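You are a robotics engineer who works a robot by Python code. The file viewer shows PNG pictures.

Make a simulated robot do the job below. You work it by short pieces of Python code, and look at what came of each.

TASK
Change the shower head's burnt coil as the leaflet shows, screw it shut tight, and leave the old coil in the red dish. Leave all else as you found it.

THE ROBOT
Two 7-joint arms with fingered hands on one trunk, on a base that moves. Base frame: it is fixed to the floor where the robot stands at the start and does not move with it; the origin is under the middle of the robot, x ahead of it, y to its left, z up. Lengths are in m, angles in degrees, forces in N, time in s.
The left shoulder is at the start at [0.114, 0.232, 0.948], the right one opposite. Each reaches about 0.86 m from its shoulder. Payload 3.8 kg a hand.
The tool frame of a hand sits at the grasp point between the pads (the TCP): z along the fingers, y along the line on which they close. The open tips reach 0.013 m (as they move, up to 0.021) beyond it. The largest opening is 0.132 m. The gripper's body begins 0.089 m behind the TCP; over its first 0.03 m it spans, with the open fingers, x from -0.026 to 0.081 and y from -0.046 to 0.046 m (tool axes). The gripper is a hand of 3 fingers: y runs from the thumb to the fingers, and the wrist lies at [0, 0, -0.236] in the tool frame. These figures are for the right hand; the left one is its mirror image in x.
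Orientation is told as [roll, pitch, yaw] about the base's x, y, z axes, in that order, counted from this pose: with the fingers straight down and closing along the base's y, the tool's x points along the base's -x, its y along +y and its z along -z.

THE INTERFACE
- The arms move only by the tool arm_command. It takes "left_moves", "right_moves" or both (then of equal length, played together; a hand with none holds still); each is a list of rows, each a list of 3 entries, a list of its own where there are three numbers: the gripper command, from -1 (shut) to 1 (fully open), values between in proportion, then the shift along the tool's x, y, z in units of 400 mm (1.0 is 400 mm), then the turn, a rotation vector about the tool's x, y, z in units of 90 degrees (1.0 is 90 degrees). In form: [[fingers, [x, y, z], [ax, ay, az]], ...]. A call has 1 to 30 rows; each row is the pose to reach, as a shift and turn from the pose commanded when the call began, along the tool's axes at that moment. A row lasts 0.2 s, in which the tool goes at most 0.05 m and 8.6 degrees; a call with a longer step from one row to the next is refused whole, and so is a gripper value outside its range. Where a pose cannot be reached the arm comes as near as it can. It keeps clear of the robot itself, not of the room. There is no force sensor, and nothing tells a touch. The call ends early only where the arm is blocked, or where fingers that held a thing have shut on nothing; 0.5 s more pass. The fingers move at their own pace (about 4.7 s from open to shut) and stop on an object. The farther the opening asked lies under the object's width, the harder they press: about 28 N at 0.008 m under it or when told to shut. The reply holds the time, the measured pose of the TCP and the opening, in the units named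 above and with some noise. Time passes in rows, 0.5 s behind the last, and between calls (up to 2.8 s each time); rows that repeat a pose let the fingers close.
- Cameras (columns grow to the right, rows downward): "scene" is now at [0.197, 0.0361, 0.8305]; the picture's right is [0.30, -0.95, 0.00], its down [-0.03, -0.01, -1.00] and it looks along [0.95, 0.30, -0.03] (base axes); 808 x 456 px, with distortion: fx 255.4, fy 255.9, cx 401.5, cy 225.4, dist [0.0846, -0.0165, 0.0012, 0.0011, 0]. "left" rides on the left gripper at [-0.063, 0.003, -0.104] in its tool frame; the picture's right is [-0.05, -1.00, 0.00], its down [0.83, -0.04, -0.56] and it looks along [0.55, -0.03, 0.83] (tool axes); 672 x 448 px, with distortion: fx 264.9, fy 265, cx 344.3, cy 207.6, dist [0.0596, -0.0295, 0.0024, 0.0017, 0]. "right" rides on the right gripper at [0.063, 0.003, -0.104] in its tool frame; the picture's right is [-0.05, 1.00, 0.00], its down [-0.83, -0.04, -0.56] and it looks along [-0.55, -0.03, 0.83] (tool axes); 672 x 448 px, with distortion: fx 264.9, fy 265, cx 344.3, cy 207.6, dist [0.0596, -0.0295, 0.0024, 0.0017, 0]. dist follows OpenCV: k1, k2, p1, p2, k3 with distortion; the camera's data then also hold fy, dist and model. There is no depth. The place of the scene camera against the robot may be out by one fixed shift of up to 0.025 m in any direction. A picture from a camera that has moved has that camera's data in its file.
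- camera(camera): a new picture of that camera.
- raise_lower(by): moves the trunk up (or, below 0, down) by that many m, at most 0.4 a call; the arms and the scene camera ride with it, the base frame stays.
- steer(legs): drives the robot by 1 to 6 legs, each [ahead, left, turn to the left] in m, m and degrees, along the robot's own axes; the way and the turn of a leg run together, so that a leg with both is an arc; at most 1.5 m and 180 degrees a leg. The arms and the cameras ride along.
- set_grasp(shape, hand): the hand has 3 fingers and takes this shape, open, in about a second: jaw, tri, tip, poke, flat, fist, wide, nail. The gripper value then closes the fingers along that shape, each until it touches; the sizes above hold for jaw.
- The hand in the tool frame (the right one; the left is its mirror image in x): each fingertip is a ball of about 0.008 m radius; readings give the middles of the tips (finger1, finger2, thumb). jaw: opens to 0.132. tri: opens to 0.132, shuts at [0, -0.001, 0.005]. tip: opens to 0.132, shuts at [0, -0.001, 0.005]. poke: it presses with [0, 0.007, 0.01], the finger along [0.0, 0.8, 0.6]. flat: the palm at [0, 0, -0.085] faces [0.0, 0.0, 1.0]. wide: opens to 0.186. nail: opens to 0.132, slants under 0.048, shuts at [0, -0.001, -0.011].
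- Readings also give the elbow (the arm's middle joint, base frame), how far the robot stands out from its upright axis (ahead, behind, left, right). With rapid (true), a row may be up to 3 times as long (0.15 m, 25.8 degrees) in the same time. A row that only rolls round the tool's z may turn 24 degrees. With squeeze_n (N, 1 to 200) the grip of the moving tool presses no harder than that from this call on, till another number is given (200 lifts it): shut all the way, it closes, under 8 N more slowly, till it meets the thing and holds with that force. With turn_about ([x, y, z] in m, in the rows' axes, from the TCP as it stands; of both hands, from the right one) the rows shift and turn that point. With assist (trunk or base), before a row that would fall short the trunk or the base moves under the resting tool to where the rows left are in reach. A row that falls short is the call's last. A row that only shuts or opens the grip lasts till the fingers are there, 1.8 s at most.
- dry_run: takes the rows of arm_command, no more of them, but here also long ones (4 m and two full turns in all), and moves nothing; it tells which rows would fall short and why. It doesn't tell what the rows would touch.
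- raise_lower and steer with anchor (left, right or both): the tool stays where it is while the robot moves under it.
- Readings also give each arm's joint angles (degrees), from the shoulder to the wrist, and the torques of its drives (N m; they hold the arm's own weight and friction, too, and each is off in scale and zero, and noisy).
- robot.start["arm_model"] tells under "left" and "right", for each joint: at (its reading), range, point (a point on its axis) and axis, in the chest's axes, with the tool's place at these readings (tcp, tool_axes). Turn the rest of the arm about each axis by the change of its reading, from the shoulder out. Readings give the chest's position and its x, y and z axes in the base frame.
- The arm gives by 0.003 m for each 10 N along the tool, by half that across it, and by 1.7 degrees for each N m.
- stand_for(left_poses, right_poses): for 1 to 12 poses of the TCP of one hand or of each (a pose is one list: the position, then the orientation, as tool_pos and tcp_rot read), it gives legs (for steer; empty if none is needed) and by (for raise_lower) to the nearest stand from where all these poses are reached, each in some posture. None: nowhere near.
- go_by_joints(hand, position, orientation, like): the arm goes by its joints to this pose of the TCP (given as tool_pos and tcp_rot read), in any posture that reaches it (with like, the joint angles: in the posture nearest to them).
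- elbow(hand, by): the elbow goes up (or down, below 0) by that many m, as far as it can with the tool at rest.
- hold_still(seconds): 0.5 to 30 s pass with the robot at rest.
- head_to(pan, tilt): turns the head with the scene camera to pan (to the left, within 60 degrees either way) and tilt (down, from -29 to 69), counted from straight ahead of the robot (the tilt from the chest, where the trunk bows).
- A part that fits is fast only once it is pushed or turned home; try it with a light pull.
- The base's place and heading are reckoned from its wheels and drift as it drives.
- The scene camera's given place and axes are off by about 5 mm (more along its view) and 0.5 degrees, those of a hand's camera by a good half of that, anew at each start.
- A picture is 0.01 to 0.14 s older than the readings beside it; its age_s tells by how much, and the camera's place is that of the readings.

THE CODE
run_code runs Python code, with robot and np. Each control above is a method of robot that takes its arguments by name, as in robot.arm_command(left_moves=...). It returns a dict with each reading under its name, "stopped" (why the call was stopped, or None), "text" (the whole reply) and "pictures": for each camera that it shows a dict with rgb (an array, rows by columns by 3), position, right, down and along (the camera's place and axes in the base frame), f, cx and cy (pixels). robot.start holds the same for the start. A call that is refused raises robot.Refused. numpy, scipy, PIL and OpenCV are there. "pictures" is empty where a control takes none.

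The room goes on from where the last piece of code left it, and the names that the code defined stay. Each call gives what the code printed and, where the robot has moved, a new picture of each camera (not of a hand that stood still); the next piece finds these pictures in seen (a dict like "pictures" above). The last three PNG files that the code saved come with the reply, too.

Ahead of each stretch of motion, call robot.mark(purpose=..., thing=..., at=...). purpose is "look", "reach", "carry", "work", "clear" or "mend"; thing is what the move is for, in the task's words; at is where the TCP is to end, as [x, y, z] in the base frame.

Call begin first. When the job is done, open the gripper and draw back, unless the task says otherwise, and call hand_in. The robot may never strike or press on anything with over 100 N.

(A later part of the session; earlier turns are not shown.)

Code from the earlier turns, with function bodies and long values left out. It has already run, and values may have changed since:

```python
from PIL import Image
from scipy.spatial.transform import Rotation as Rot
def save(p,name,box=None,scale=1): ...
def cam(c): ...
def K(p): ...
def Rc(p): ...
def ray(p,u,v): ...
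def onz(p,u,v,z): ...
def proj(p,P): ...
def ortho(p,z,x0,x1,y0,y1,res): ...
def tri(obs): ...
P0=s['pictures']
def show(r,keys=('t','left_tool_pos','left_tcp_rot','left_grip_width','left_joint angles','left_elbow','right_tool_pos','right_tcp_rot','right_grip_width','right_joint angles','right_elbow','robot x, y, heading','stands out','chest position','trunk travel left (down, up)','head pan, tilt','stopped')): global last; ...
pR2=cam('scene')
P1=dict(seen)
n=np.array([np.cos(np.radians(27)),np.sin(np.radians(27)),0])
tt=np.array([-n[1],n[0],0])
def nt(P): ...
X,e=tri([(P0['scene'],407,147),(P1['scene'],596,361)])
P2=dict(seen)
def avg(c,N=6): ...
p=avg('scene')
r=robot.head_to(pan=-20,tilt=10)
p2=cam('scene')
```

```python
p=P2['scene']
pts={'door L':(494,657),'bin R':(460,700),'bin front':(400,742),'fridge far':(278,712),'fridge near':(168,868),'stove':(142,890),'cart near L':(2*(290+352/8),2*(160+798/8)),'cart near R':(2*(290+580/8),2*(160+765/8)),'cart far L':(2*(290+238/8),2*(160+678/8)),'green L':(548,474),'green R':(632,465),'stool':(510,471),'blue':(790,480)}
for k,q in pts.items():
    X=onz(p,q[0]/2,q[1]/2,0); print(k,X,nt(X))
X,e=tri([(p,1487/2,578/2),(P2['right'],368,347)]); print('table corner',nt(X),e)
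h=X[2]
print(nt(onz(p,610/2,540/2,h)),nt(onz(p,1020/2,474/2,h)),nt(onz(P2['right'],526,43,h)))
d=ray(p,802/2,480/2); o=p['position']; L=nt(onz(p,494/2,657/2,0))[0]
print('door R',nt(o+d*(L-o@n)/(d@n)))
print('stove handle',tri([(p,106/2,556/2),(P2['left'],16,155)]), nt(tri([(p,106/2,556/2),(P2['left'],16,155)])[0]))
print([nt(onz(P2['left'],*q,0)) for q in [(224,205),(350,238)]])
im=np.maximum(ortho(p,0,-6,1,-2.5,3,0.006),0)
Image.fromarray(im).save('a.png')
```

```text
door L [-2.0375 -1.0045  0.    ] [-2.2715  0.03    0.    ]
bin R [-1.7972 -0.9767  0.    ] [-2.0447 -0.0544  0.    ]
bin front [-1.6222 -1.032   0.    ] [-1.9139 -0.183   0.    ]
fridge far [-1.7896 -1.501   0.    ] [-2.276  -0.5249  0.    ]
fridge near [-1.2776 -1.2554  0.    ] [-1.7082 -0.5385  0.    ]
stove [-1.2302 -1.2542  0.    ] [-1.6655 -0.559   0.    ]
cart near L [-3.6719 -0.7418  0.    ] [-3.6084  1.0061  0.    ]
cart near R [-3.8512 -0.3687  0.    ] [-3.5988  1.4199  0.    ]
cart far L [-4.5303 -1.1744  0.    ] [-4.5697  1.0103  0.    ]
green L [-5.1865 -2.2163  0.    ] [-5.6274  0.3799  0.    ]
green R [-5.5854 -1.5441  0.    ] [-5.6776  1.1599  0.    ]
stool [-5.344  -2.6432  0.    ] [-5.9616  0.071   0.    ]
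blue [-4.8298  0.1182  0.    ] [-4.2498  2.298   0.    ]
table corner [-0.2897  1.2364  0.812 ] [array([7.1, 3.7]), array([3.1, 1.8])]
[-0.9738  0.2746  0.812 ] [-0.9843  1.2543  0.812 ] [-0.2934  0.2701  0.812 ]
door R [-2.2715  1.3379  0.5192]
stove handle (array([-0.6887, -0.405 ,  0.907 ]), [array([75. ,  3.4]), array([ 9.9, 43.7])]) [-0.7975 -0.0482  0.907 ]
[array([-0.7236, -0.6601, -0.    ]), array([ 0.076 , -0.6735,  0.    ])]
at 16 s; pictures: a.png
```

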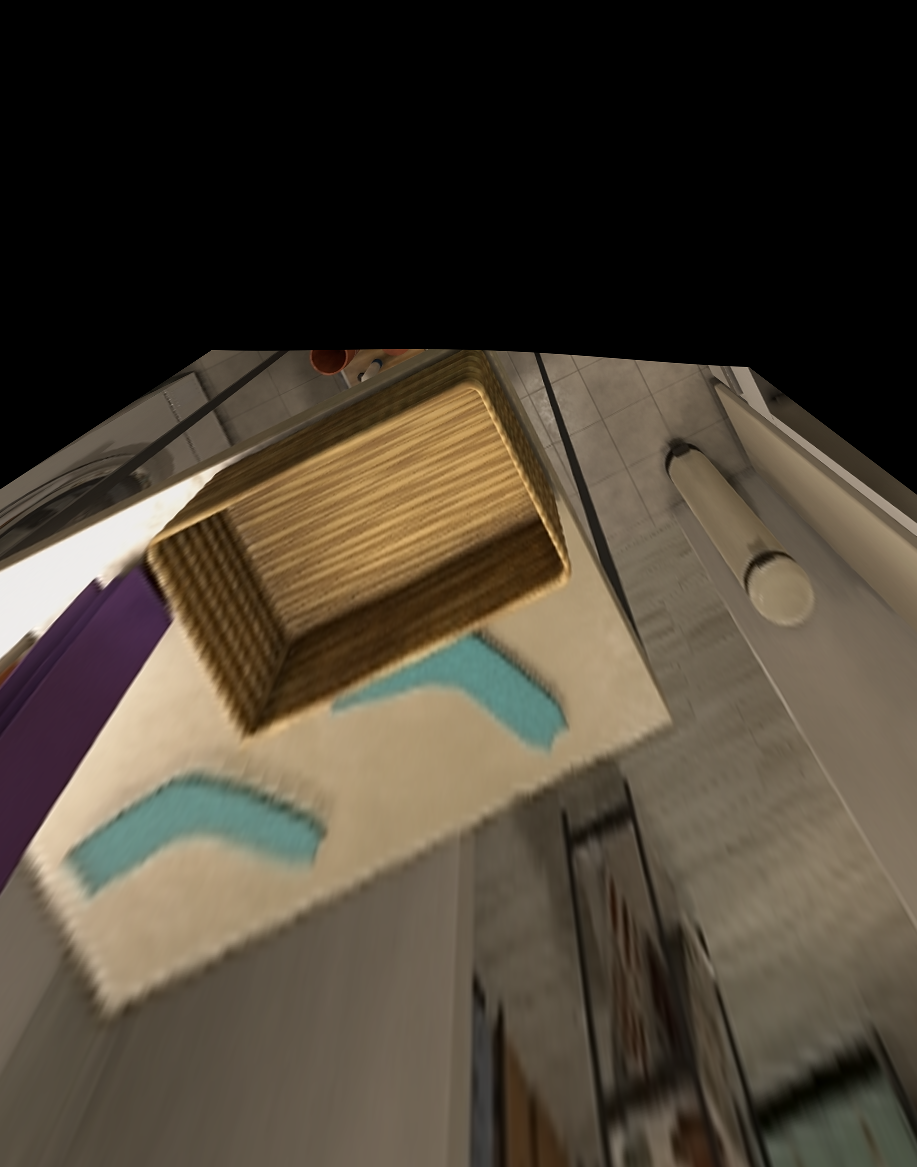

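```python
def xy(a,b): return (a*n+b*tt)[:2]
def leg(p0,p1):
    th=np.radians(p0[2]); d=np.array(p1[:2])-np.array(p0[:2])
    d=np.array([[np.cos(th),np.sin(th)],[-np.sin(th),np.cos(th)]])@d
    w=np.radians((p1[2]-p0[2]+180)%360-180)
    if abs(w)>1e-4:
        V=np.array([[np.sin(w),np.cos(w)-1],[1-np.cos(w),np.sin(w)]])/w; d=np.linalg.solve(V,d)
    return [float(d[0]),float(d[1]),float(np.degrees(w))]
def legs(wps):
    cur=list(last['robot x, y, heading']); out=[]
    for w in wps: out.append(leg(cur,w)); cur=w
    return out
L=legs([[*xy(-0.05,-0.12),207],[*xy(-0.95,-0.11),207]]); print(L)
robot.mark(purpose="reach",thing="shower head",at=[*xy(-1.35,-0.1),1.235])
robot.head_to(pan=-15,tilt=15)
r=robot.steer(legs=L); show(r)
```

```text
[[-0.035630488112198724, 0.1343448430414564, 74.9], [0.8999999999999999, -0.009999999999999933, 0.0]]
t 25.0
left_tool_pos [-1.0513, -0.9084, 1.2373]
left_tcp_rot [-0.1, -0.2, -152.5]
left_grip_width 0.1319
left_joint angles [110.0, 66.0, -57.7, 96.6, -63.1, 115.0, -26.0]
left_elbow [-0.8201, -1.043, 1.3357]
right_tool_pos [-1.1559, -0.6384, 1.2361]
right_tcp_rot [0.1, 0.0, -152.7]
right_grip_width 0.1323
right_joint angles [111.5, 50.4, -52.3, 97.5, 117.4, -115.0, -8.0]
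right_elbow [-1.2164, -0.3781, 1.3357]
robot x, y, heading [-0.7928, -0.5534, -152.5]
stands out [0.481, 0.28, 0.494, 0.42]
chest position [-0.7769, -0.5432, 1.1836]
trunk travel left (down, up) [-0.482, 0.0]
head pan, tilt [-15.0, 15.0]
stopped None
at 25 s; pictures: scene, right, left
```

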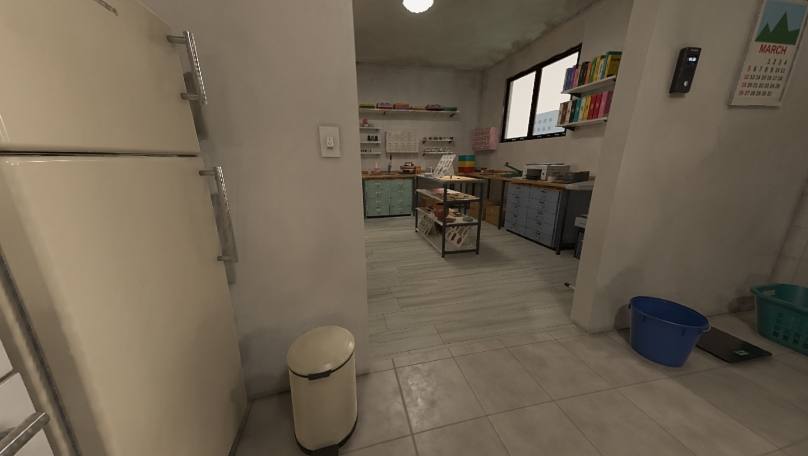

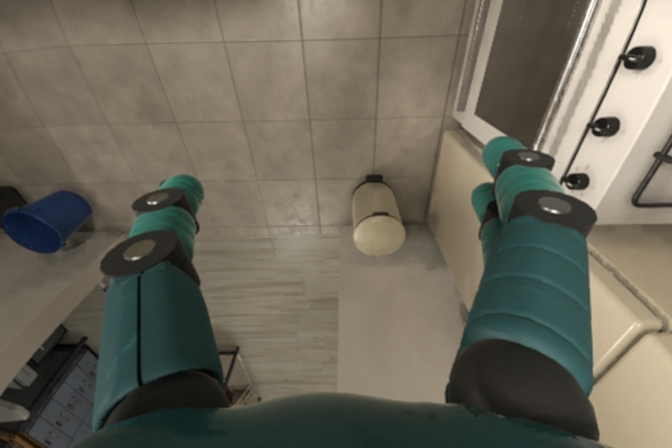

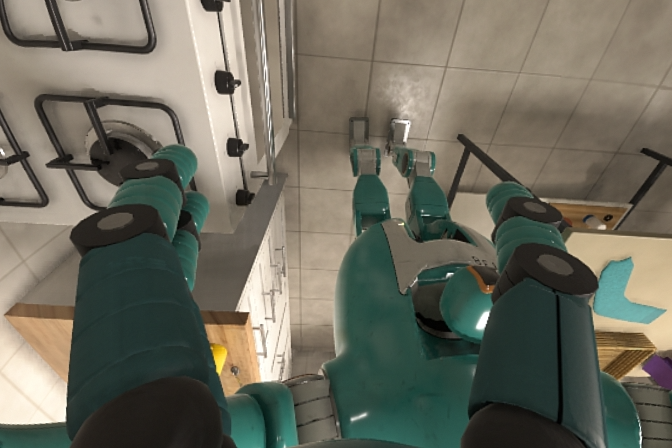

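```python
P3=dict(seen); p=P3['scene']
print(nt(np.array([*last['robot x, y, heading'][:2],0])))
for k,q in {'doorL':(370,373),'doorR':(589,333),'doorR far':(570,320),'fridge far':(249,400),'cart nl':(443.5,258),'cart nr':(478,254),'cart fl':(416,232),'bucket':(632,350),'thing':(566,285)}.items(): print(k,nt(onz(p,*q,0)))
for k,q in {'fridge near':(443,131),'bin':(374,177),'doorL':(340,226)}.items(): print(k,nt(onz(P3['right'],*q,0)))
print('table leg',nt(onz(P3['left'],460,136,0)))
X,e=tri([(p,187,32),(P2['scene'],104,116)]);print('handle',nt(X),e)
save(avg('scene'),'a.png',(390,140,510,270),8)
```

```text
[-0.9576 -0.1332  0.    ]
doorL [-2.2993  0.0183  0.    ]
doorR [-2.2932  1.3989  0.    ]
doorR far [-2.4246  1.3989  0.    ]
fridge far [-2.306  -0.5312  0.    ]
cart nl [-3.6355  1.0131  0.    ]
cart nr [-3.6537  1.4458  0.    ]
cart fl [-4.6778  1.0255  0.    ]
bucket [-2.1288  1.4982  0.    ]
thing [-2.8325  1.789   0.    ]
fridge near [-1.7092 -0.5254  0.    ]
bin [-1.9522 -0.1832  0.    ]
doorL [-2.2917  0.0275  0.    ]
table leg [-0.9944  0.2818  0.    ]
handle [-2.1393 -0.445   1.396 ] [array([ 1.3, -0.2]), array([-0.9,  0.1])]
at 25 s; pictures: a.png
```

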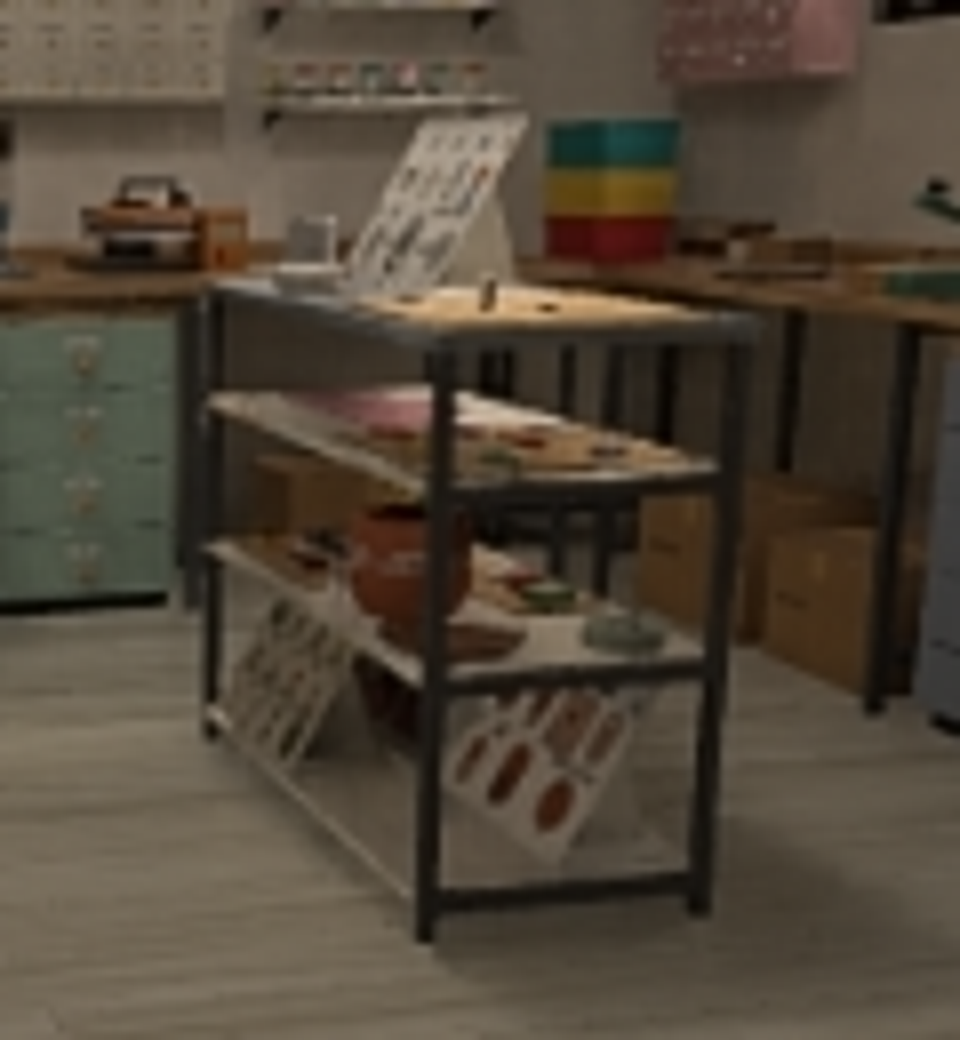

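```python
L=legs([[*xy(-1.27,-0.01),160],[*xy(-1.64,0.52),160],[*xy(-2.02,0.74),207],[*xy(-3.1,0.70),207]]); print(L)
robot.mark(purpose="reach",thing="shower head",at=[*xy(-3.5,0.7),1.235])
r=robot.steer(legs=L); show(r)
p=avg('scene'); save(p,'a.png',scale=2)
```

```text
[[0.34542821498770276, 0.01044565751180378, -47.5], [0.6399568550812847, -0.09085826123403107, 0.0], [0.4486821571377695, -0.05166499163407916, 47.0], [1.0800000000000003, 0.039999999999999925, 0.0]]
t 38.4
left_tool_pos [-3.3634, -1.0915, 1.2357]
left_tcp_rot [-0.1, -0.2, -155.4]
left_grip_width 0.1319
left_joint angles [110.0, 66.0, -57.7, 96.6, -63.1, 114.9, -26.0]
left_elbow [-3.1426, -1.2413, 1.3368]
right_tool_pos [-3.4568, -0.818, 1.2373]
right_tcp_rot [0.1, -0.1, -155.3]
right_grip_width 0.1323
right_joint angles [111.5, 50.4, -52.3, 97.5, 117.4, -115.0, -8.0]
right_elbow [-3.5091, -0.5576, 1.336]
robot x, y, heading [-3.0945, -0.7487, -155.3]
stands out [0.479, 0.28, 0.495, 0.42]
chest position [-3.0743, -0.7407, 1.1837]
trunk travel left (down, up) [-0.482, 0.0]
head pan, tilt [-15.0, 15.0]
stopped None
at 38 s; pictures: scene, right, left, a.png
```

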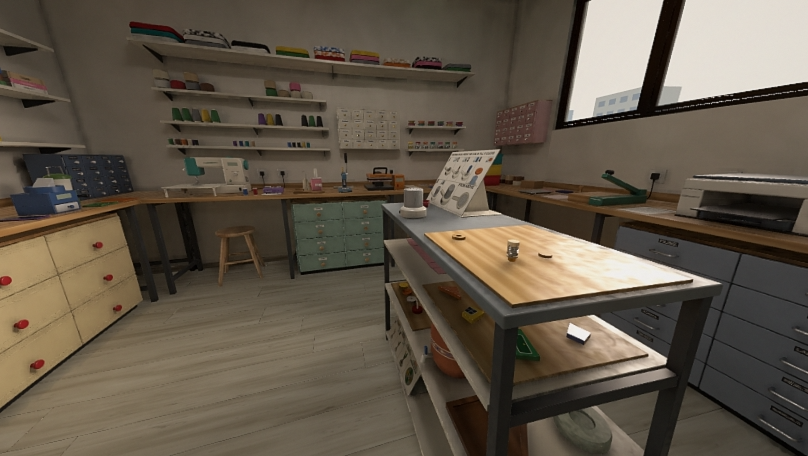

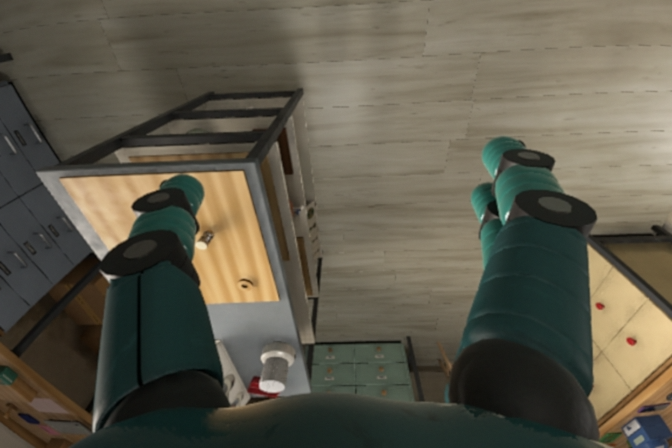

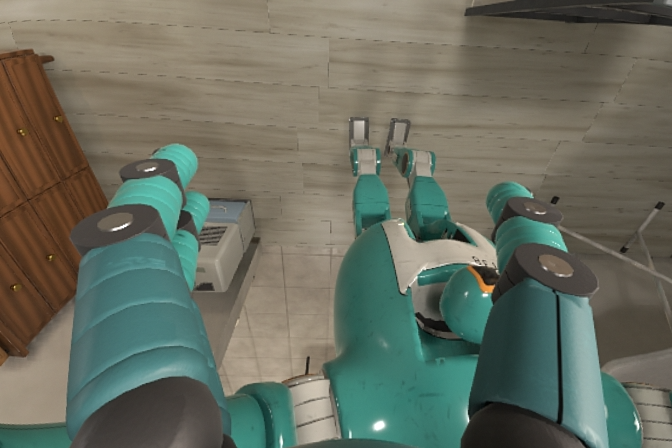

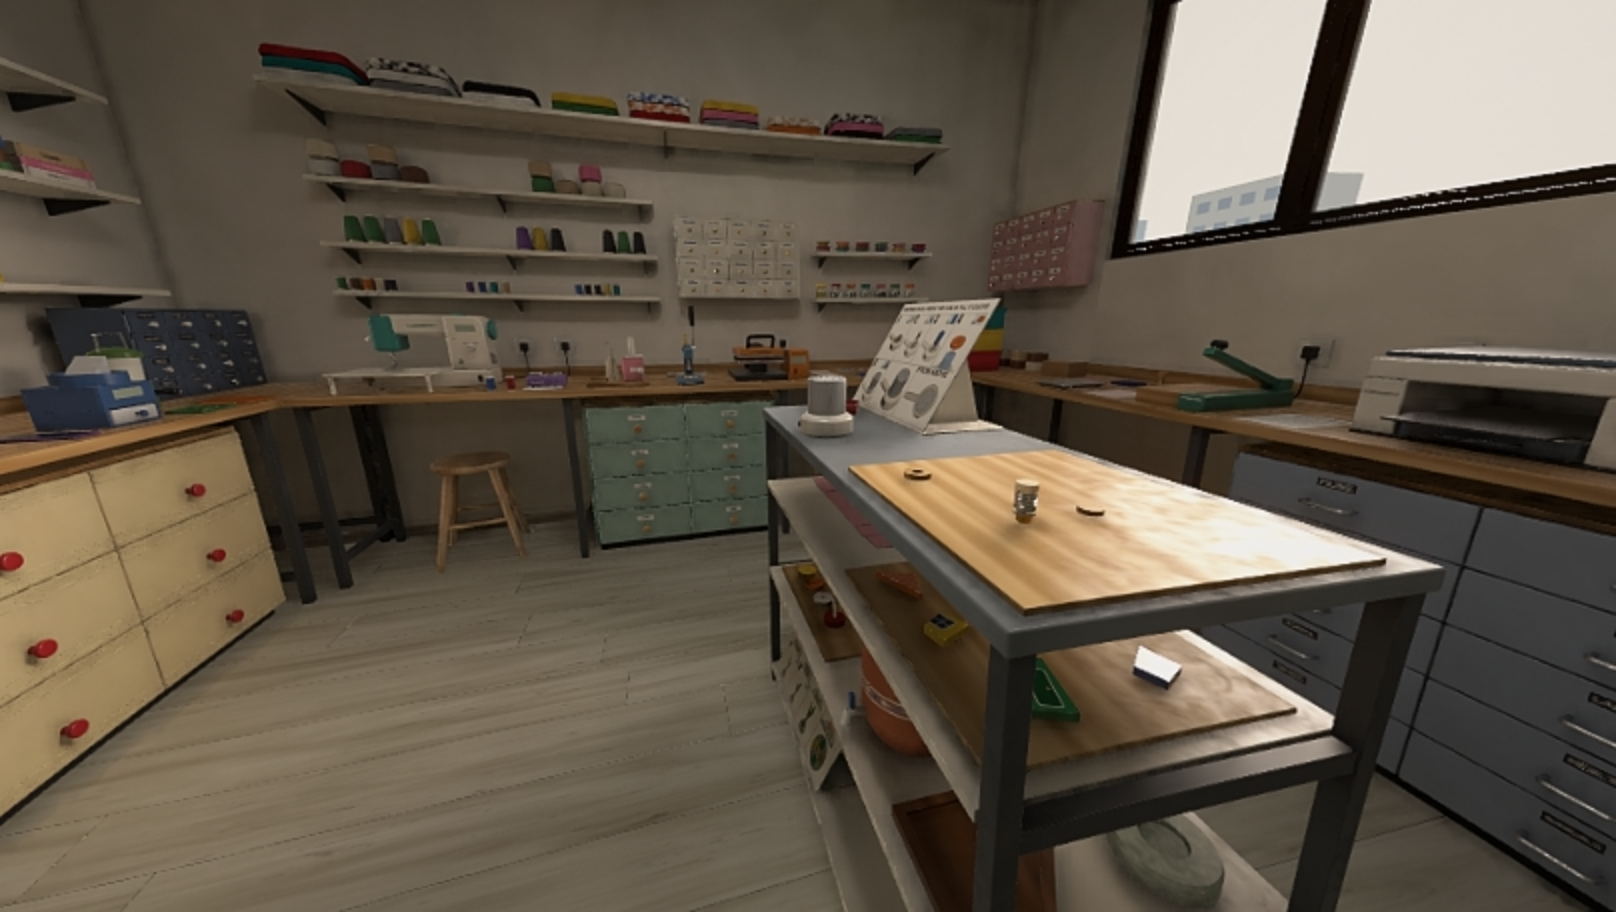

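```python
P4=dict(seen); P4['scene']=p
for k,a,b in [('corner L',(505,317),(256,162)),('corner R',(722,285),(38,171)),('coil',(513,241),(202,245)),('ring',(459,236),(246,284)),('board far',(424,233.5),(279,302)),('head top',(413.5,189),(272,386))]:
    X,e=tri([(p,*a),(P4['right'],*b)]); print(k,X,nt(X),e)
print([nt(onz(p,*q,0.9)) for q in [(505,317),(722,285),(382,204),(460,216),(428,202)]])
save(p,'a.png',(380,140,520,230),8)
save(p,'b.png',(440,220,570,280),8)
```

```text
corner L [-3.6637 -0.7182  0.8577] [-3.5904  1.0233  0.8577] [array([3.1, 0.7]), array([2. , 1.1])]
corner R [-3.8398 -0.3299  0.8601] [-3.571   1.4493  0.8601] [array([5.9, 0.7]), array([3.6, 2.1])]
coil [-3.8673 -0.6625  0.9108] [-3.7465  1.1654  0.9108] [array([3.7, 0.3]), array([3.4, 1.3])]
ring [-4.0043 -0.7674  0.874 ] [-3.9163  1.1342  0.874 ] [array([2.1, 0.2]), array([2.2, 0.6])]
board far [-4.0682 -0.8681  0.857 ] [-4.019   1.0734  0.857 ] [array([2.2, 0.2]), array([2.3, 0.5])]
head top [-4.3041 -0.931   0.9649] [-4.2576  1.1245  0.9649] [array([2. , 0.1]), array([2.5, 0.4])]
[array([-3.5417,  0.9747,  0.9   ]), array([-3.5294,  1.325 ,  0.9   ]), array([-4.3312,  1.0064,  0.9   ]), array([-4.039,  1.199,  0.9  ]), array([-4.3195,  1.2054,  0.9   ])]
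at 38 s; pictures: a.png, b.png
```

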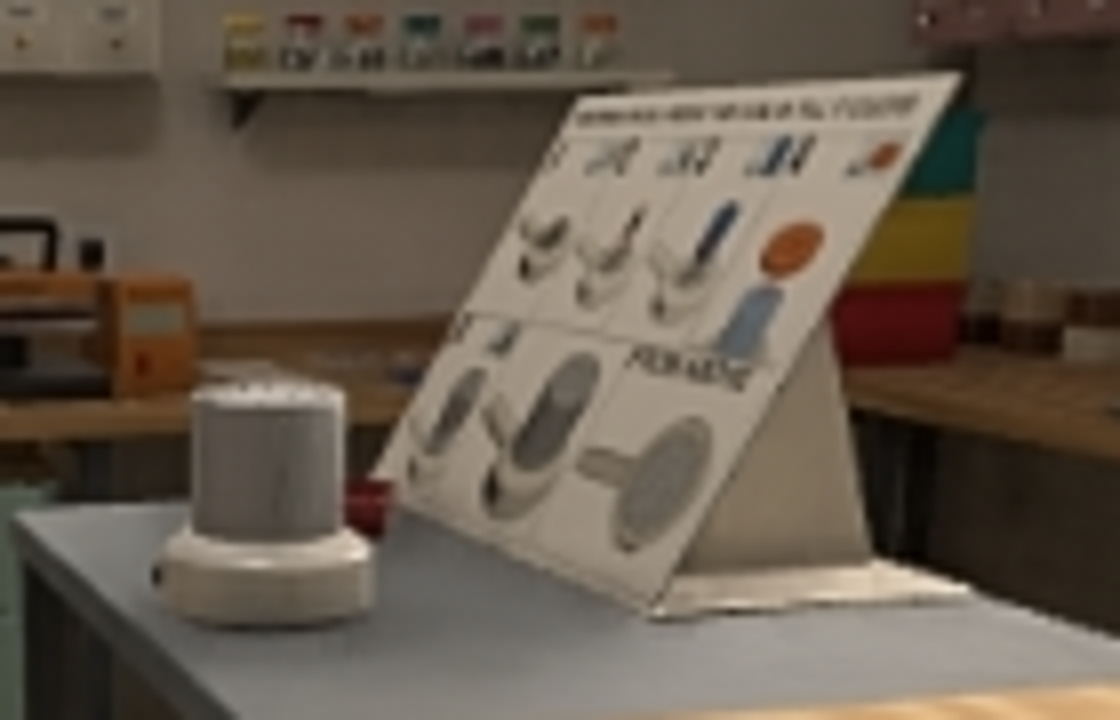

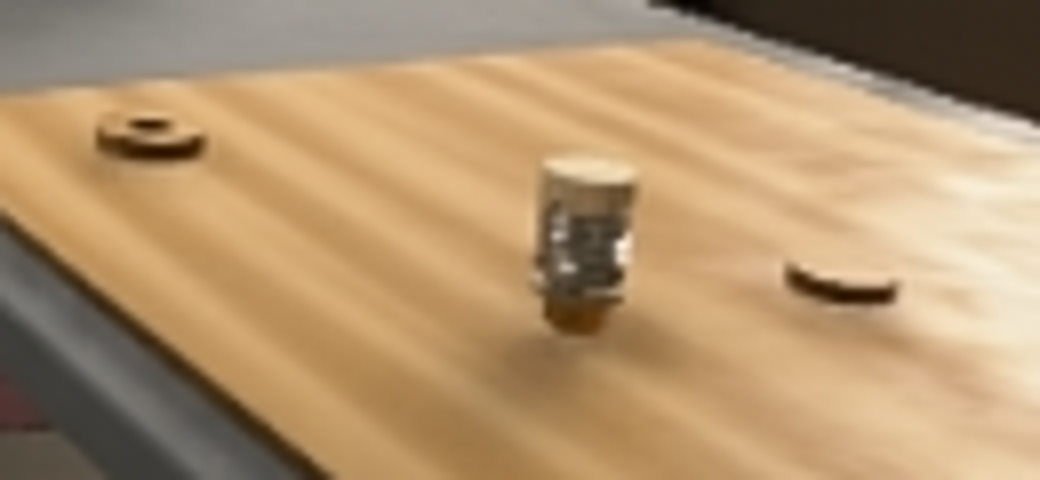

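```python
L=legs([[*xy(-3.85,0.58),205],[*xy(-4.19,0.69),114.5]]); print(L)
robot.mark(purpose="reach",thing="shower head",at=[*xy(-4.1,1.05),1.235])
robot.head_to(pan=0,tilt=25)
r=robot.steer(legs=L); show(r)
p=avg('scene'); save(p,'a.png',scale=2)
```

```text
[[0.7464293505805636, 0.18591094591599786, 0.2999999999999546], [0.3464788232270295, 0.19461045771868143, -90.5]]
t 48.0
left_tool_pos [-4.37, -0.9959, 1.2353]
left_tcp_rot [-0.2, -0.1, 112.0]
left_grip_width 0.1319
left_joint angles [110.0, 66.0, -57.7, 96.6, -63.1, 114.9, -26.0]
left_elbow [-4.5272, -1.2101, 1.3323]
right_tool_pos [-4.0901, -0.9187, 1.2358]
right_tcp_rot [0.1, 0.0, 112.0]
right_grip_width 0.1323
right_joint angles [111.5, 50.4, -52.3, 97.5, 117.4, -115.0, -8.0]
right_elbow [-3.8238, -0.8774, 1.3336]
robot x, y, heading [-4.0405, -1.29, 112.1]
stands out [0.48, 0.28, 0.495, 0.42]
chest position [-4.0327, -1.3037, 1.1831]
trunk travel left (down, up) [-0.482, 0.0]
head pan, tilt [0.0, 25.0]
stopped None
EXTRA ['cut short: leg 2']
at 48 s; pictures: scene, right, left, a.png
```

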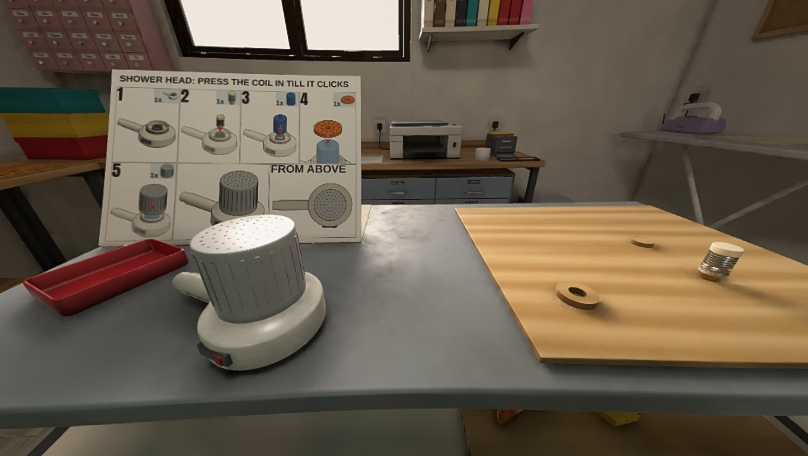

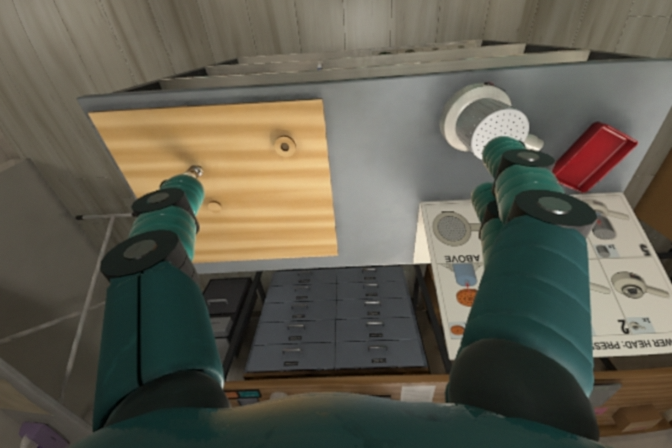

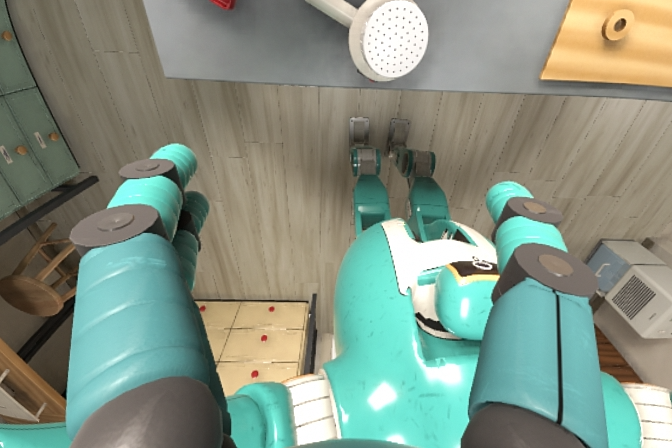

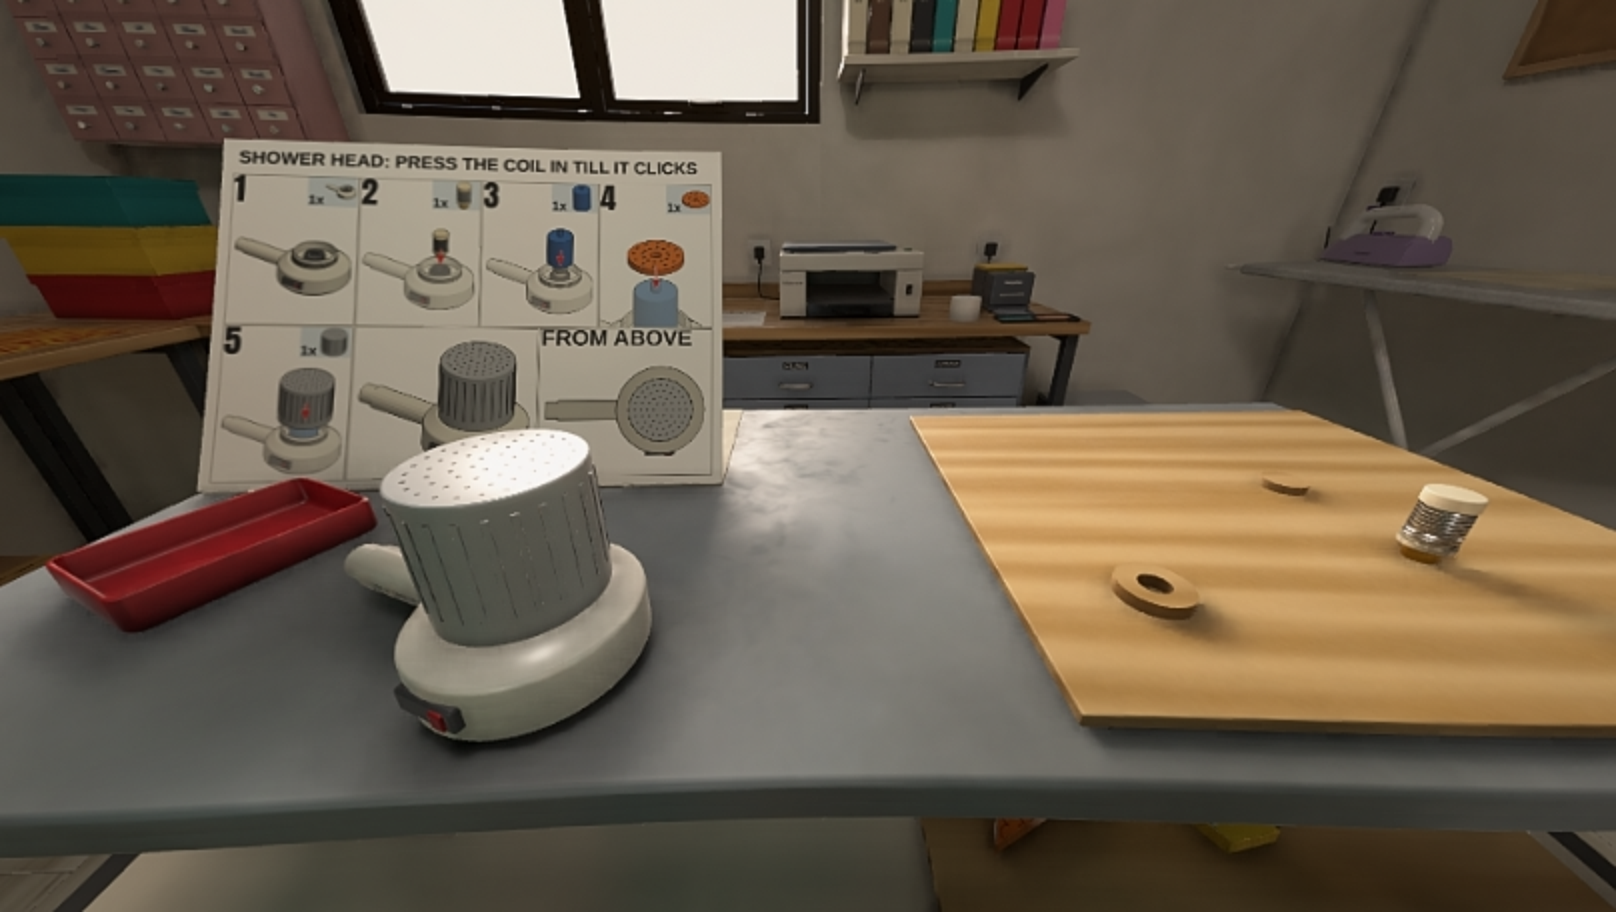

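```python
print(last['text'][-300:])
P5={c:avg(c,10) for c in ('scene','left','right')}; p=P5['scene']
save(p,'a.png',(95,65,370,250),6)
save(p,'b.png',(160,200,340,380),6)
save(p,'c.png',(545,220,760,320),7)
```

```text
vel left (down, up): [-0.482, 0.0]
robot x, y, heading: [-4.0405, -1.29, 112.1]
stands out: [0.48, 0.28, 0.495, 0.42]
chest position: [-4.0327, -1.3037, 1.1831]
chest axes: [[-0.3727, 0.92, -0.1211], [-0.9268, -0.3755, -0.0001], [-0.0455, 0.1122, 0.9926]]
head pan, tilt: [0.0, 25.0]
cut short: leg 2
at 48 s; pictures: a.png, b.png, c.png
```

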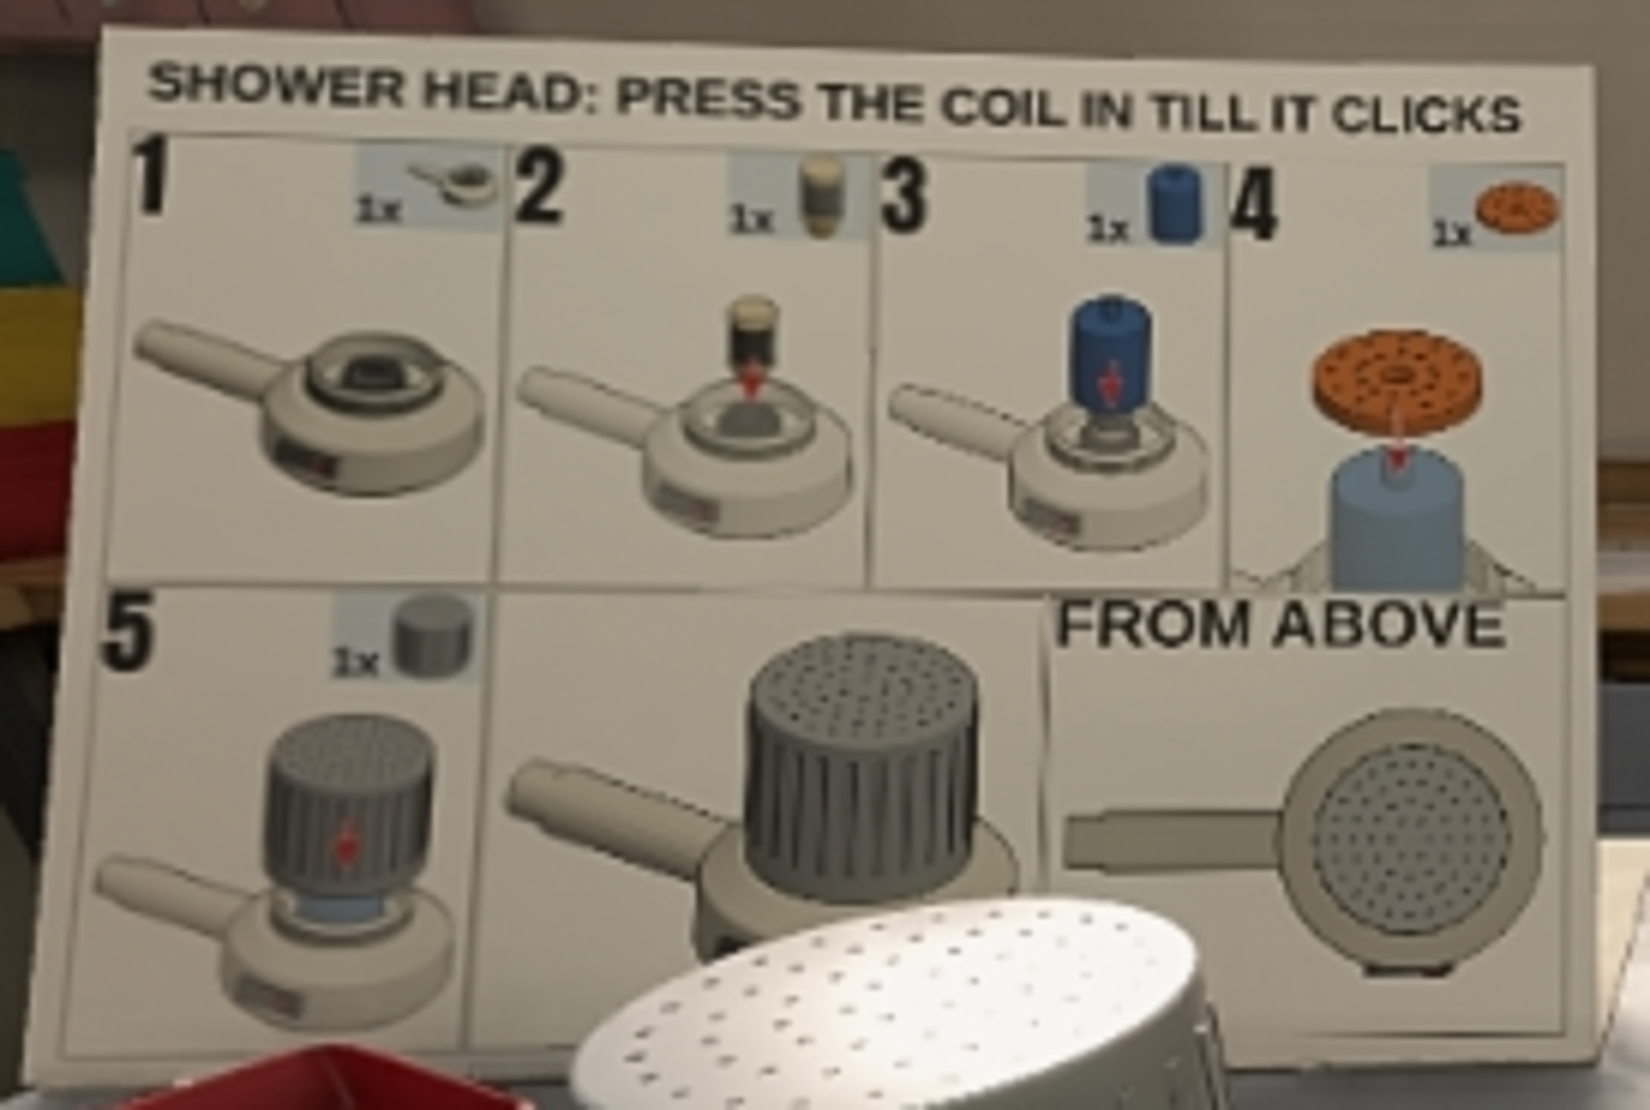

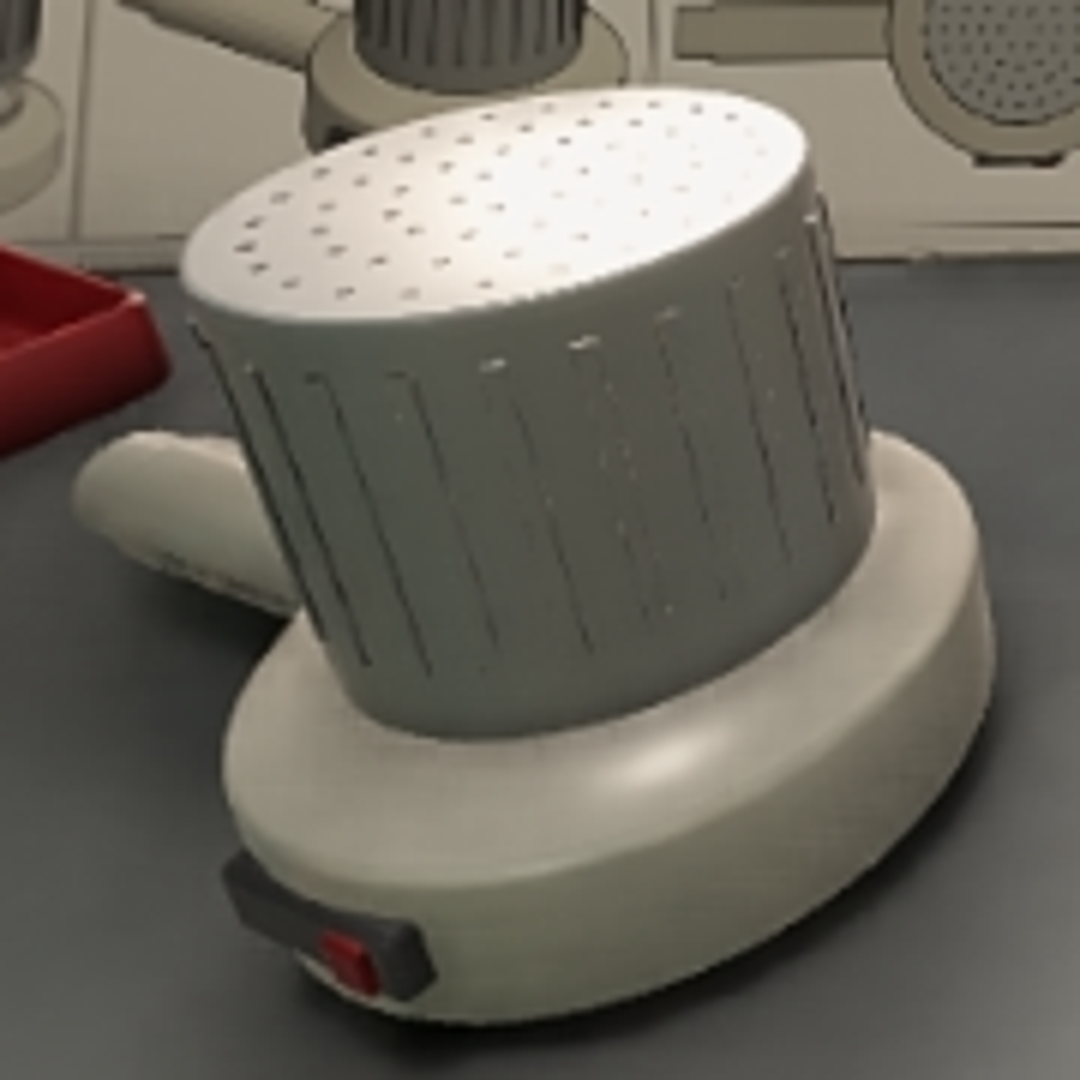

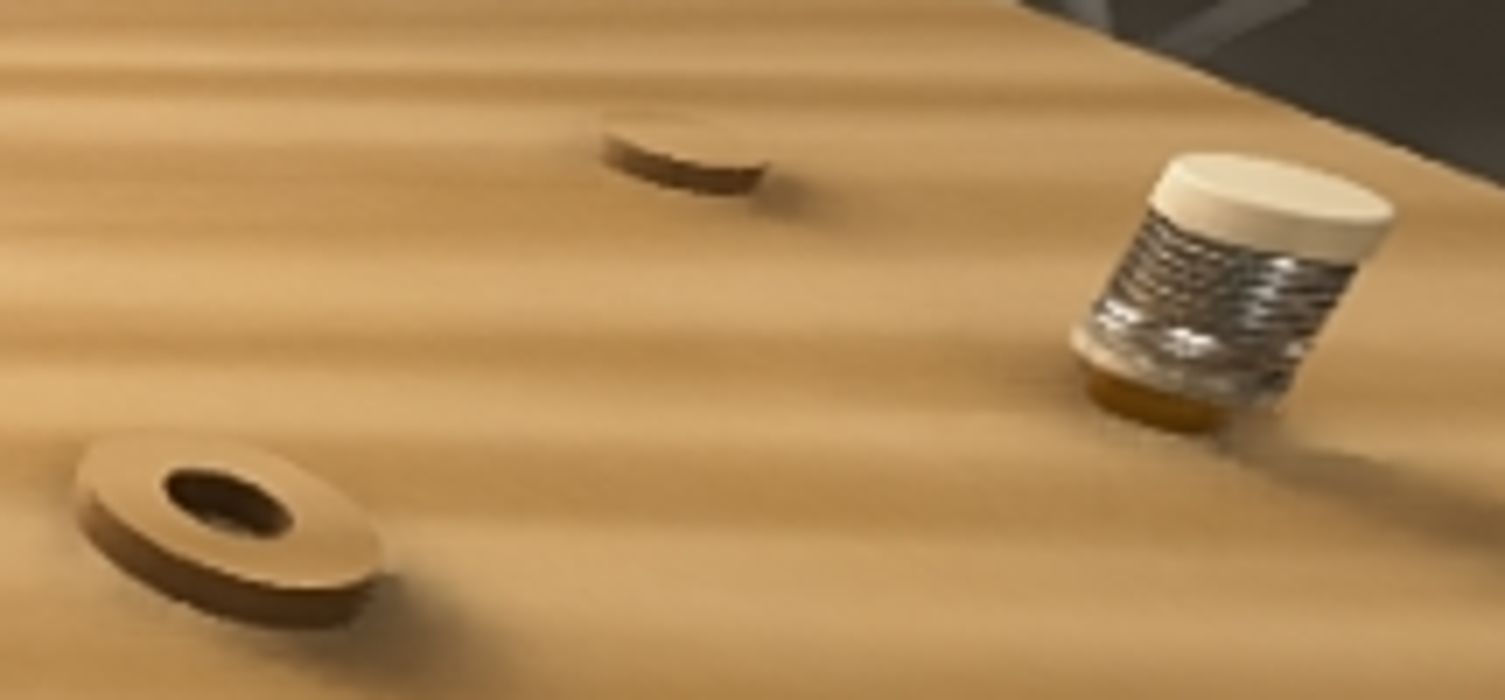

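```python
H0=np.radians(112.1); O0=np.array([-4.0405,-1.29,0]); RW=Rot.from_euler('z',H0).as_matrix()
def toW(P): return (np.array(P)-O0)@RW
def toB(P): return RW@np.array(P)+O0
def W(p):
    q=dict(p); q['position']=toW(p['position'])
    for k in('right','down','along'): q[k]=np.array(p[k])@RW
    return q
Q={c:W(P5[c]) for c in P5}
for c in Q: print(c,Q[c]['position'],Q[c]['along'], W(seen[c])['position'])
save(Q['left'],'a.png',(290,0,450,100),8)
save(Q['right'],'b.png',(425,65,655,205),6)
save(Q['right'],'c.png',(160,115,320,225),8)
```

```text
scene [ 0.2292 -0.0026  1.0644] [ 0.9062 -0.0002 -0.4228] [ 0.2292 -0.0026  1.0644]
left [0.4589 0.1988 1.3404] [-0.5522 -0.0278 -0.8332] [0.4589 0.1988 1.3404]
right [ 0.3005 -0.0907  1.3412] [ 0.5548 -0.0289 -0.8315] [ 0.3005 -0.0907  1.3412]
at 48 s; pictures: a.png, b.png, c.png
```

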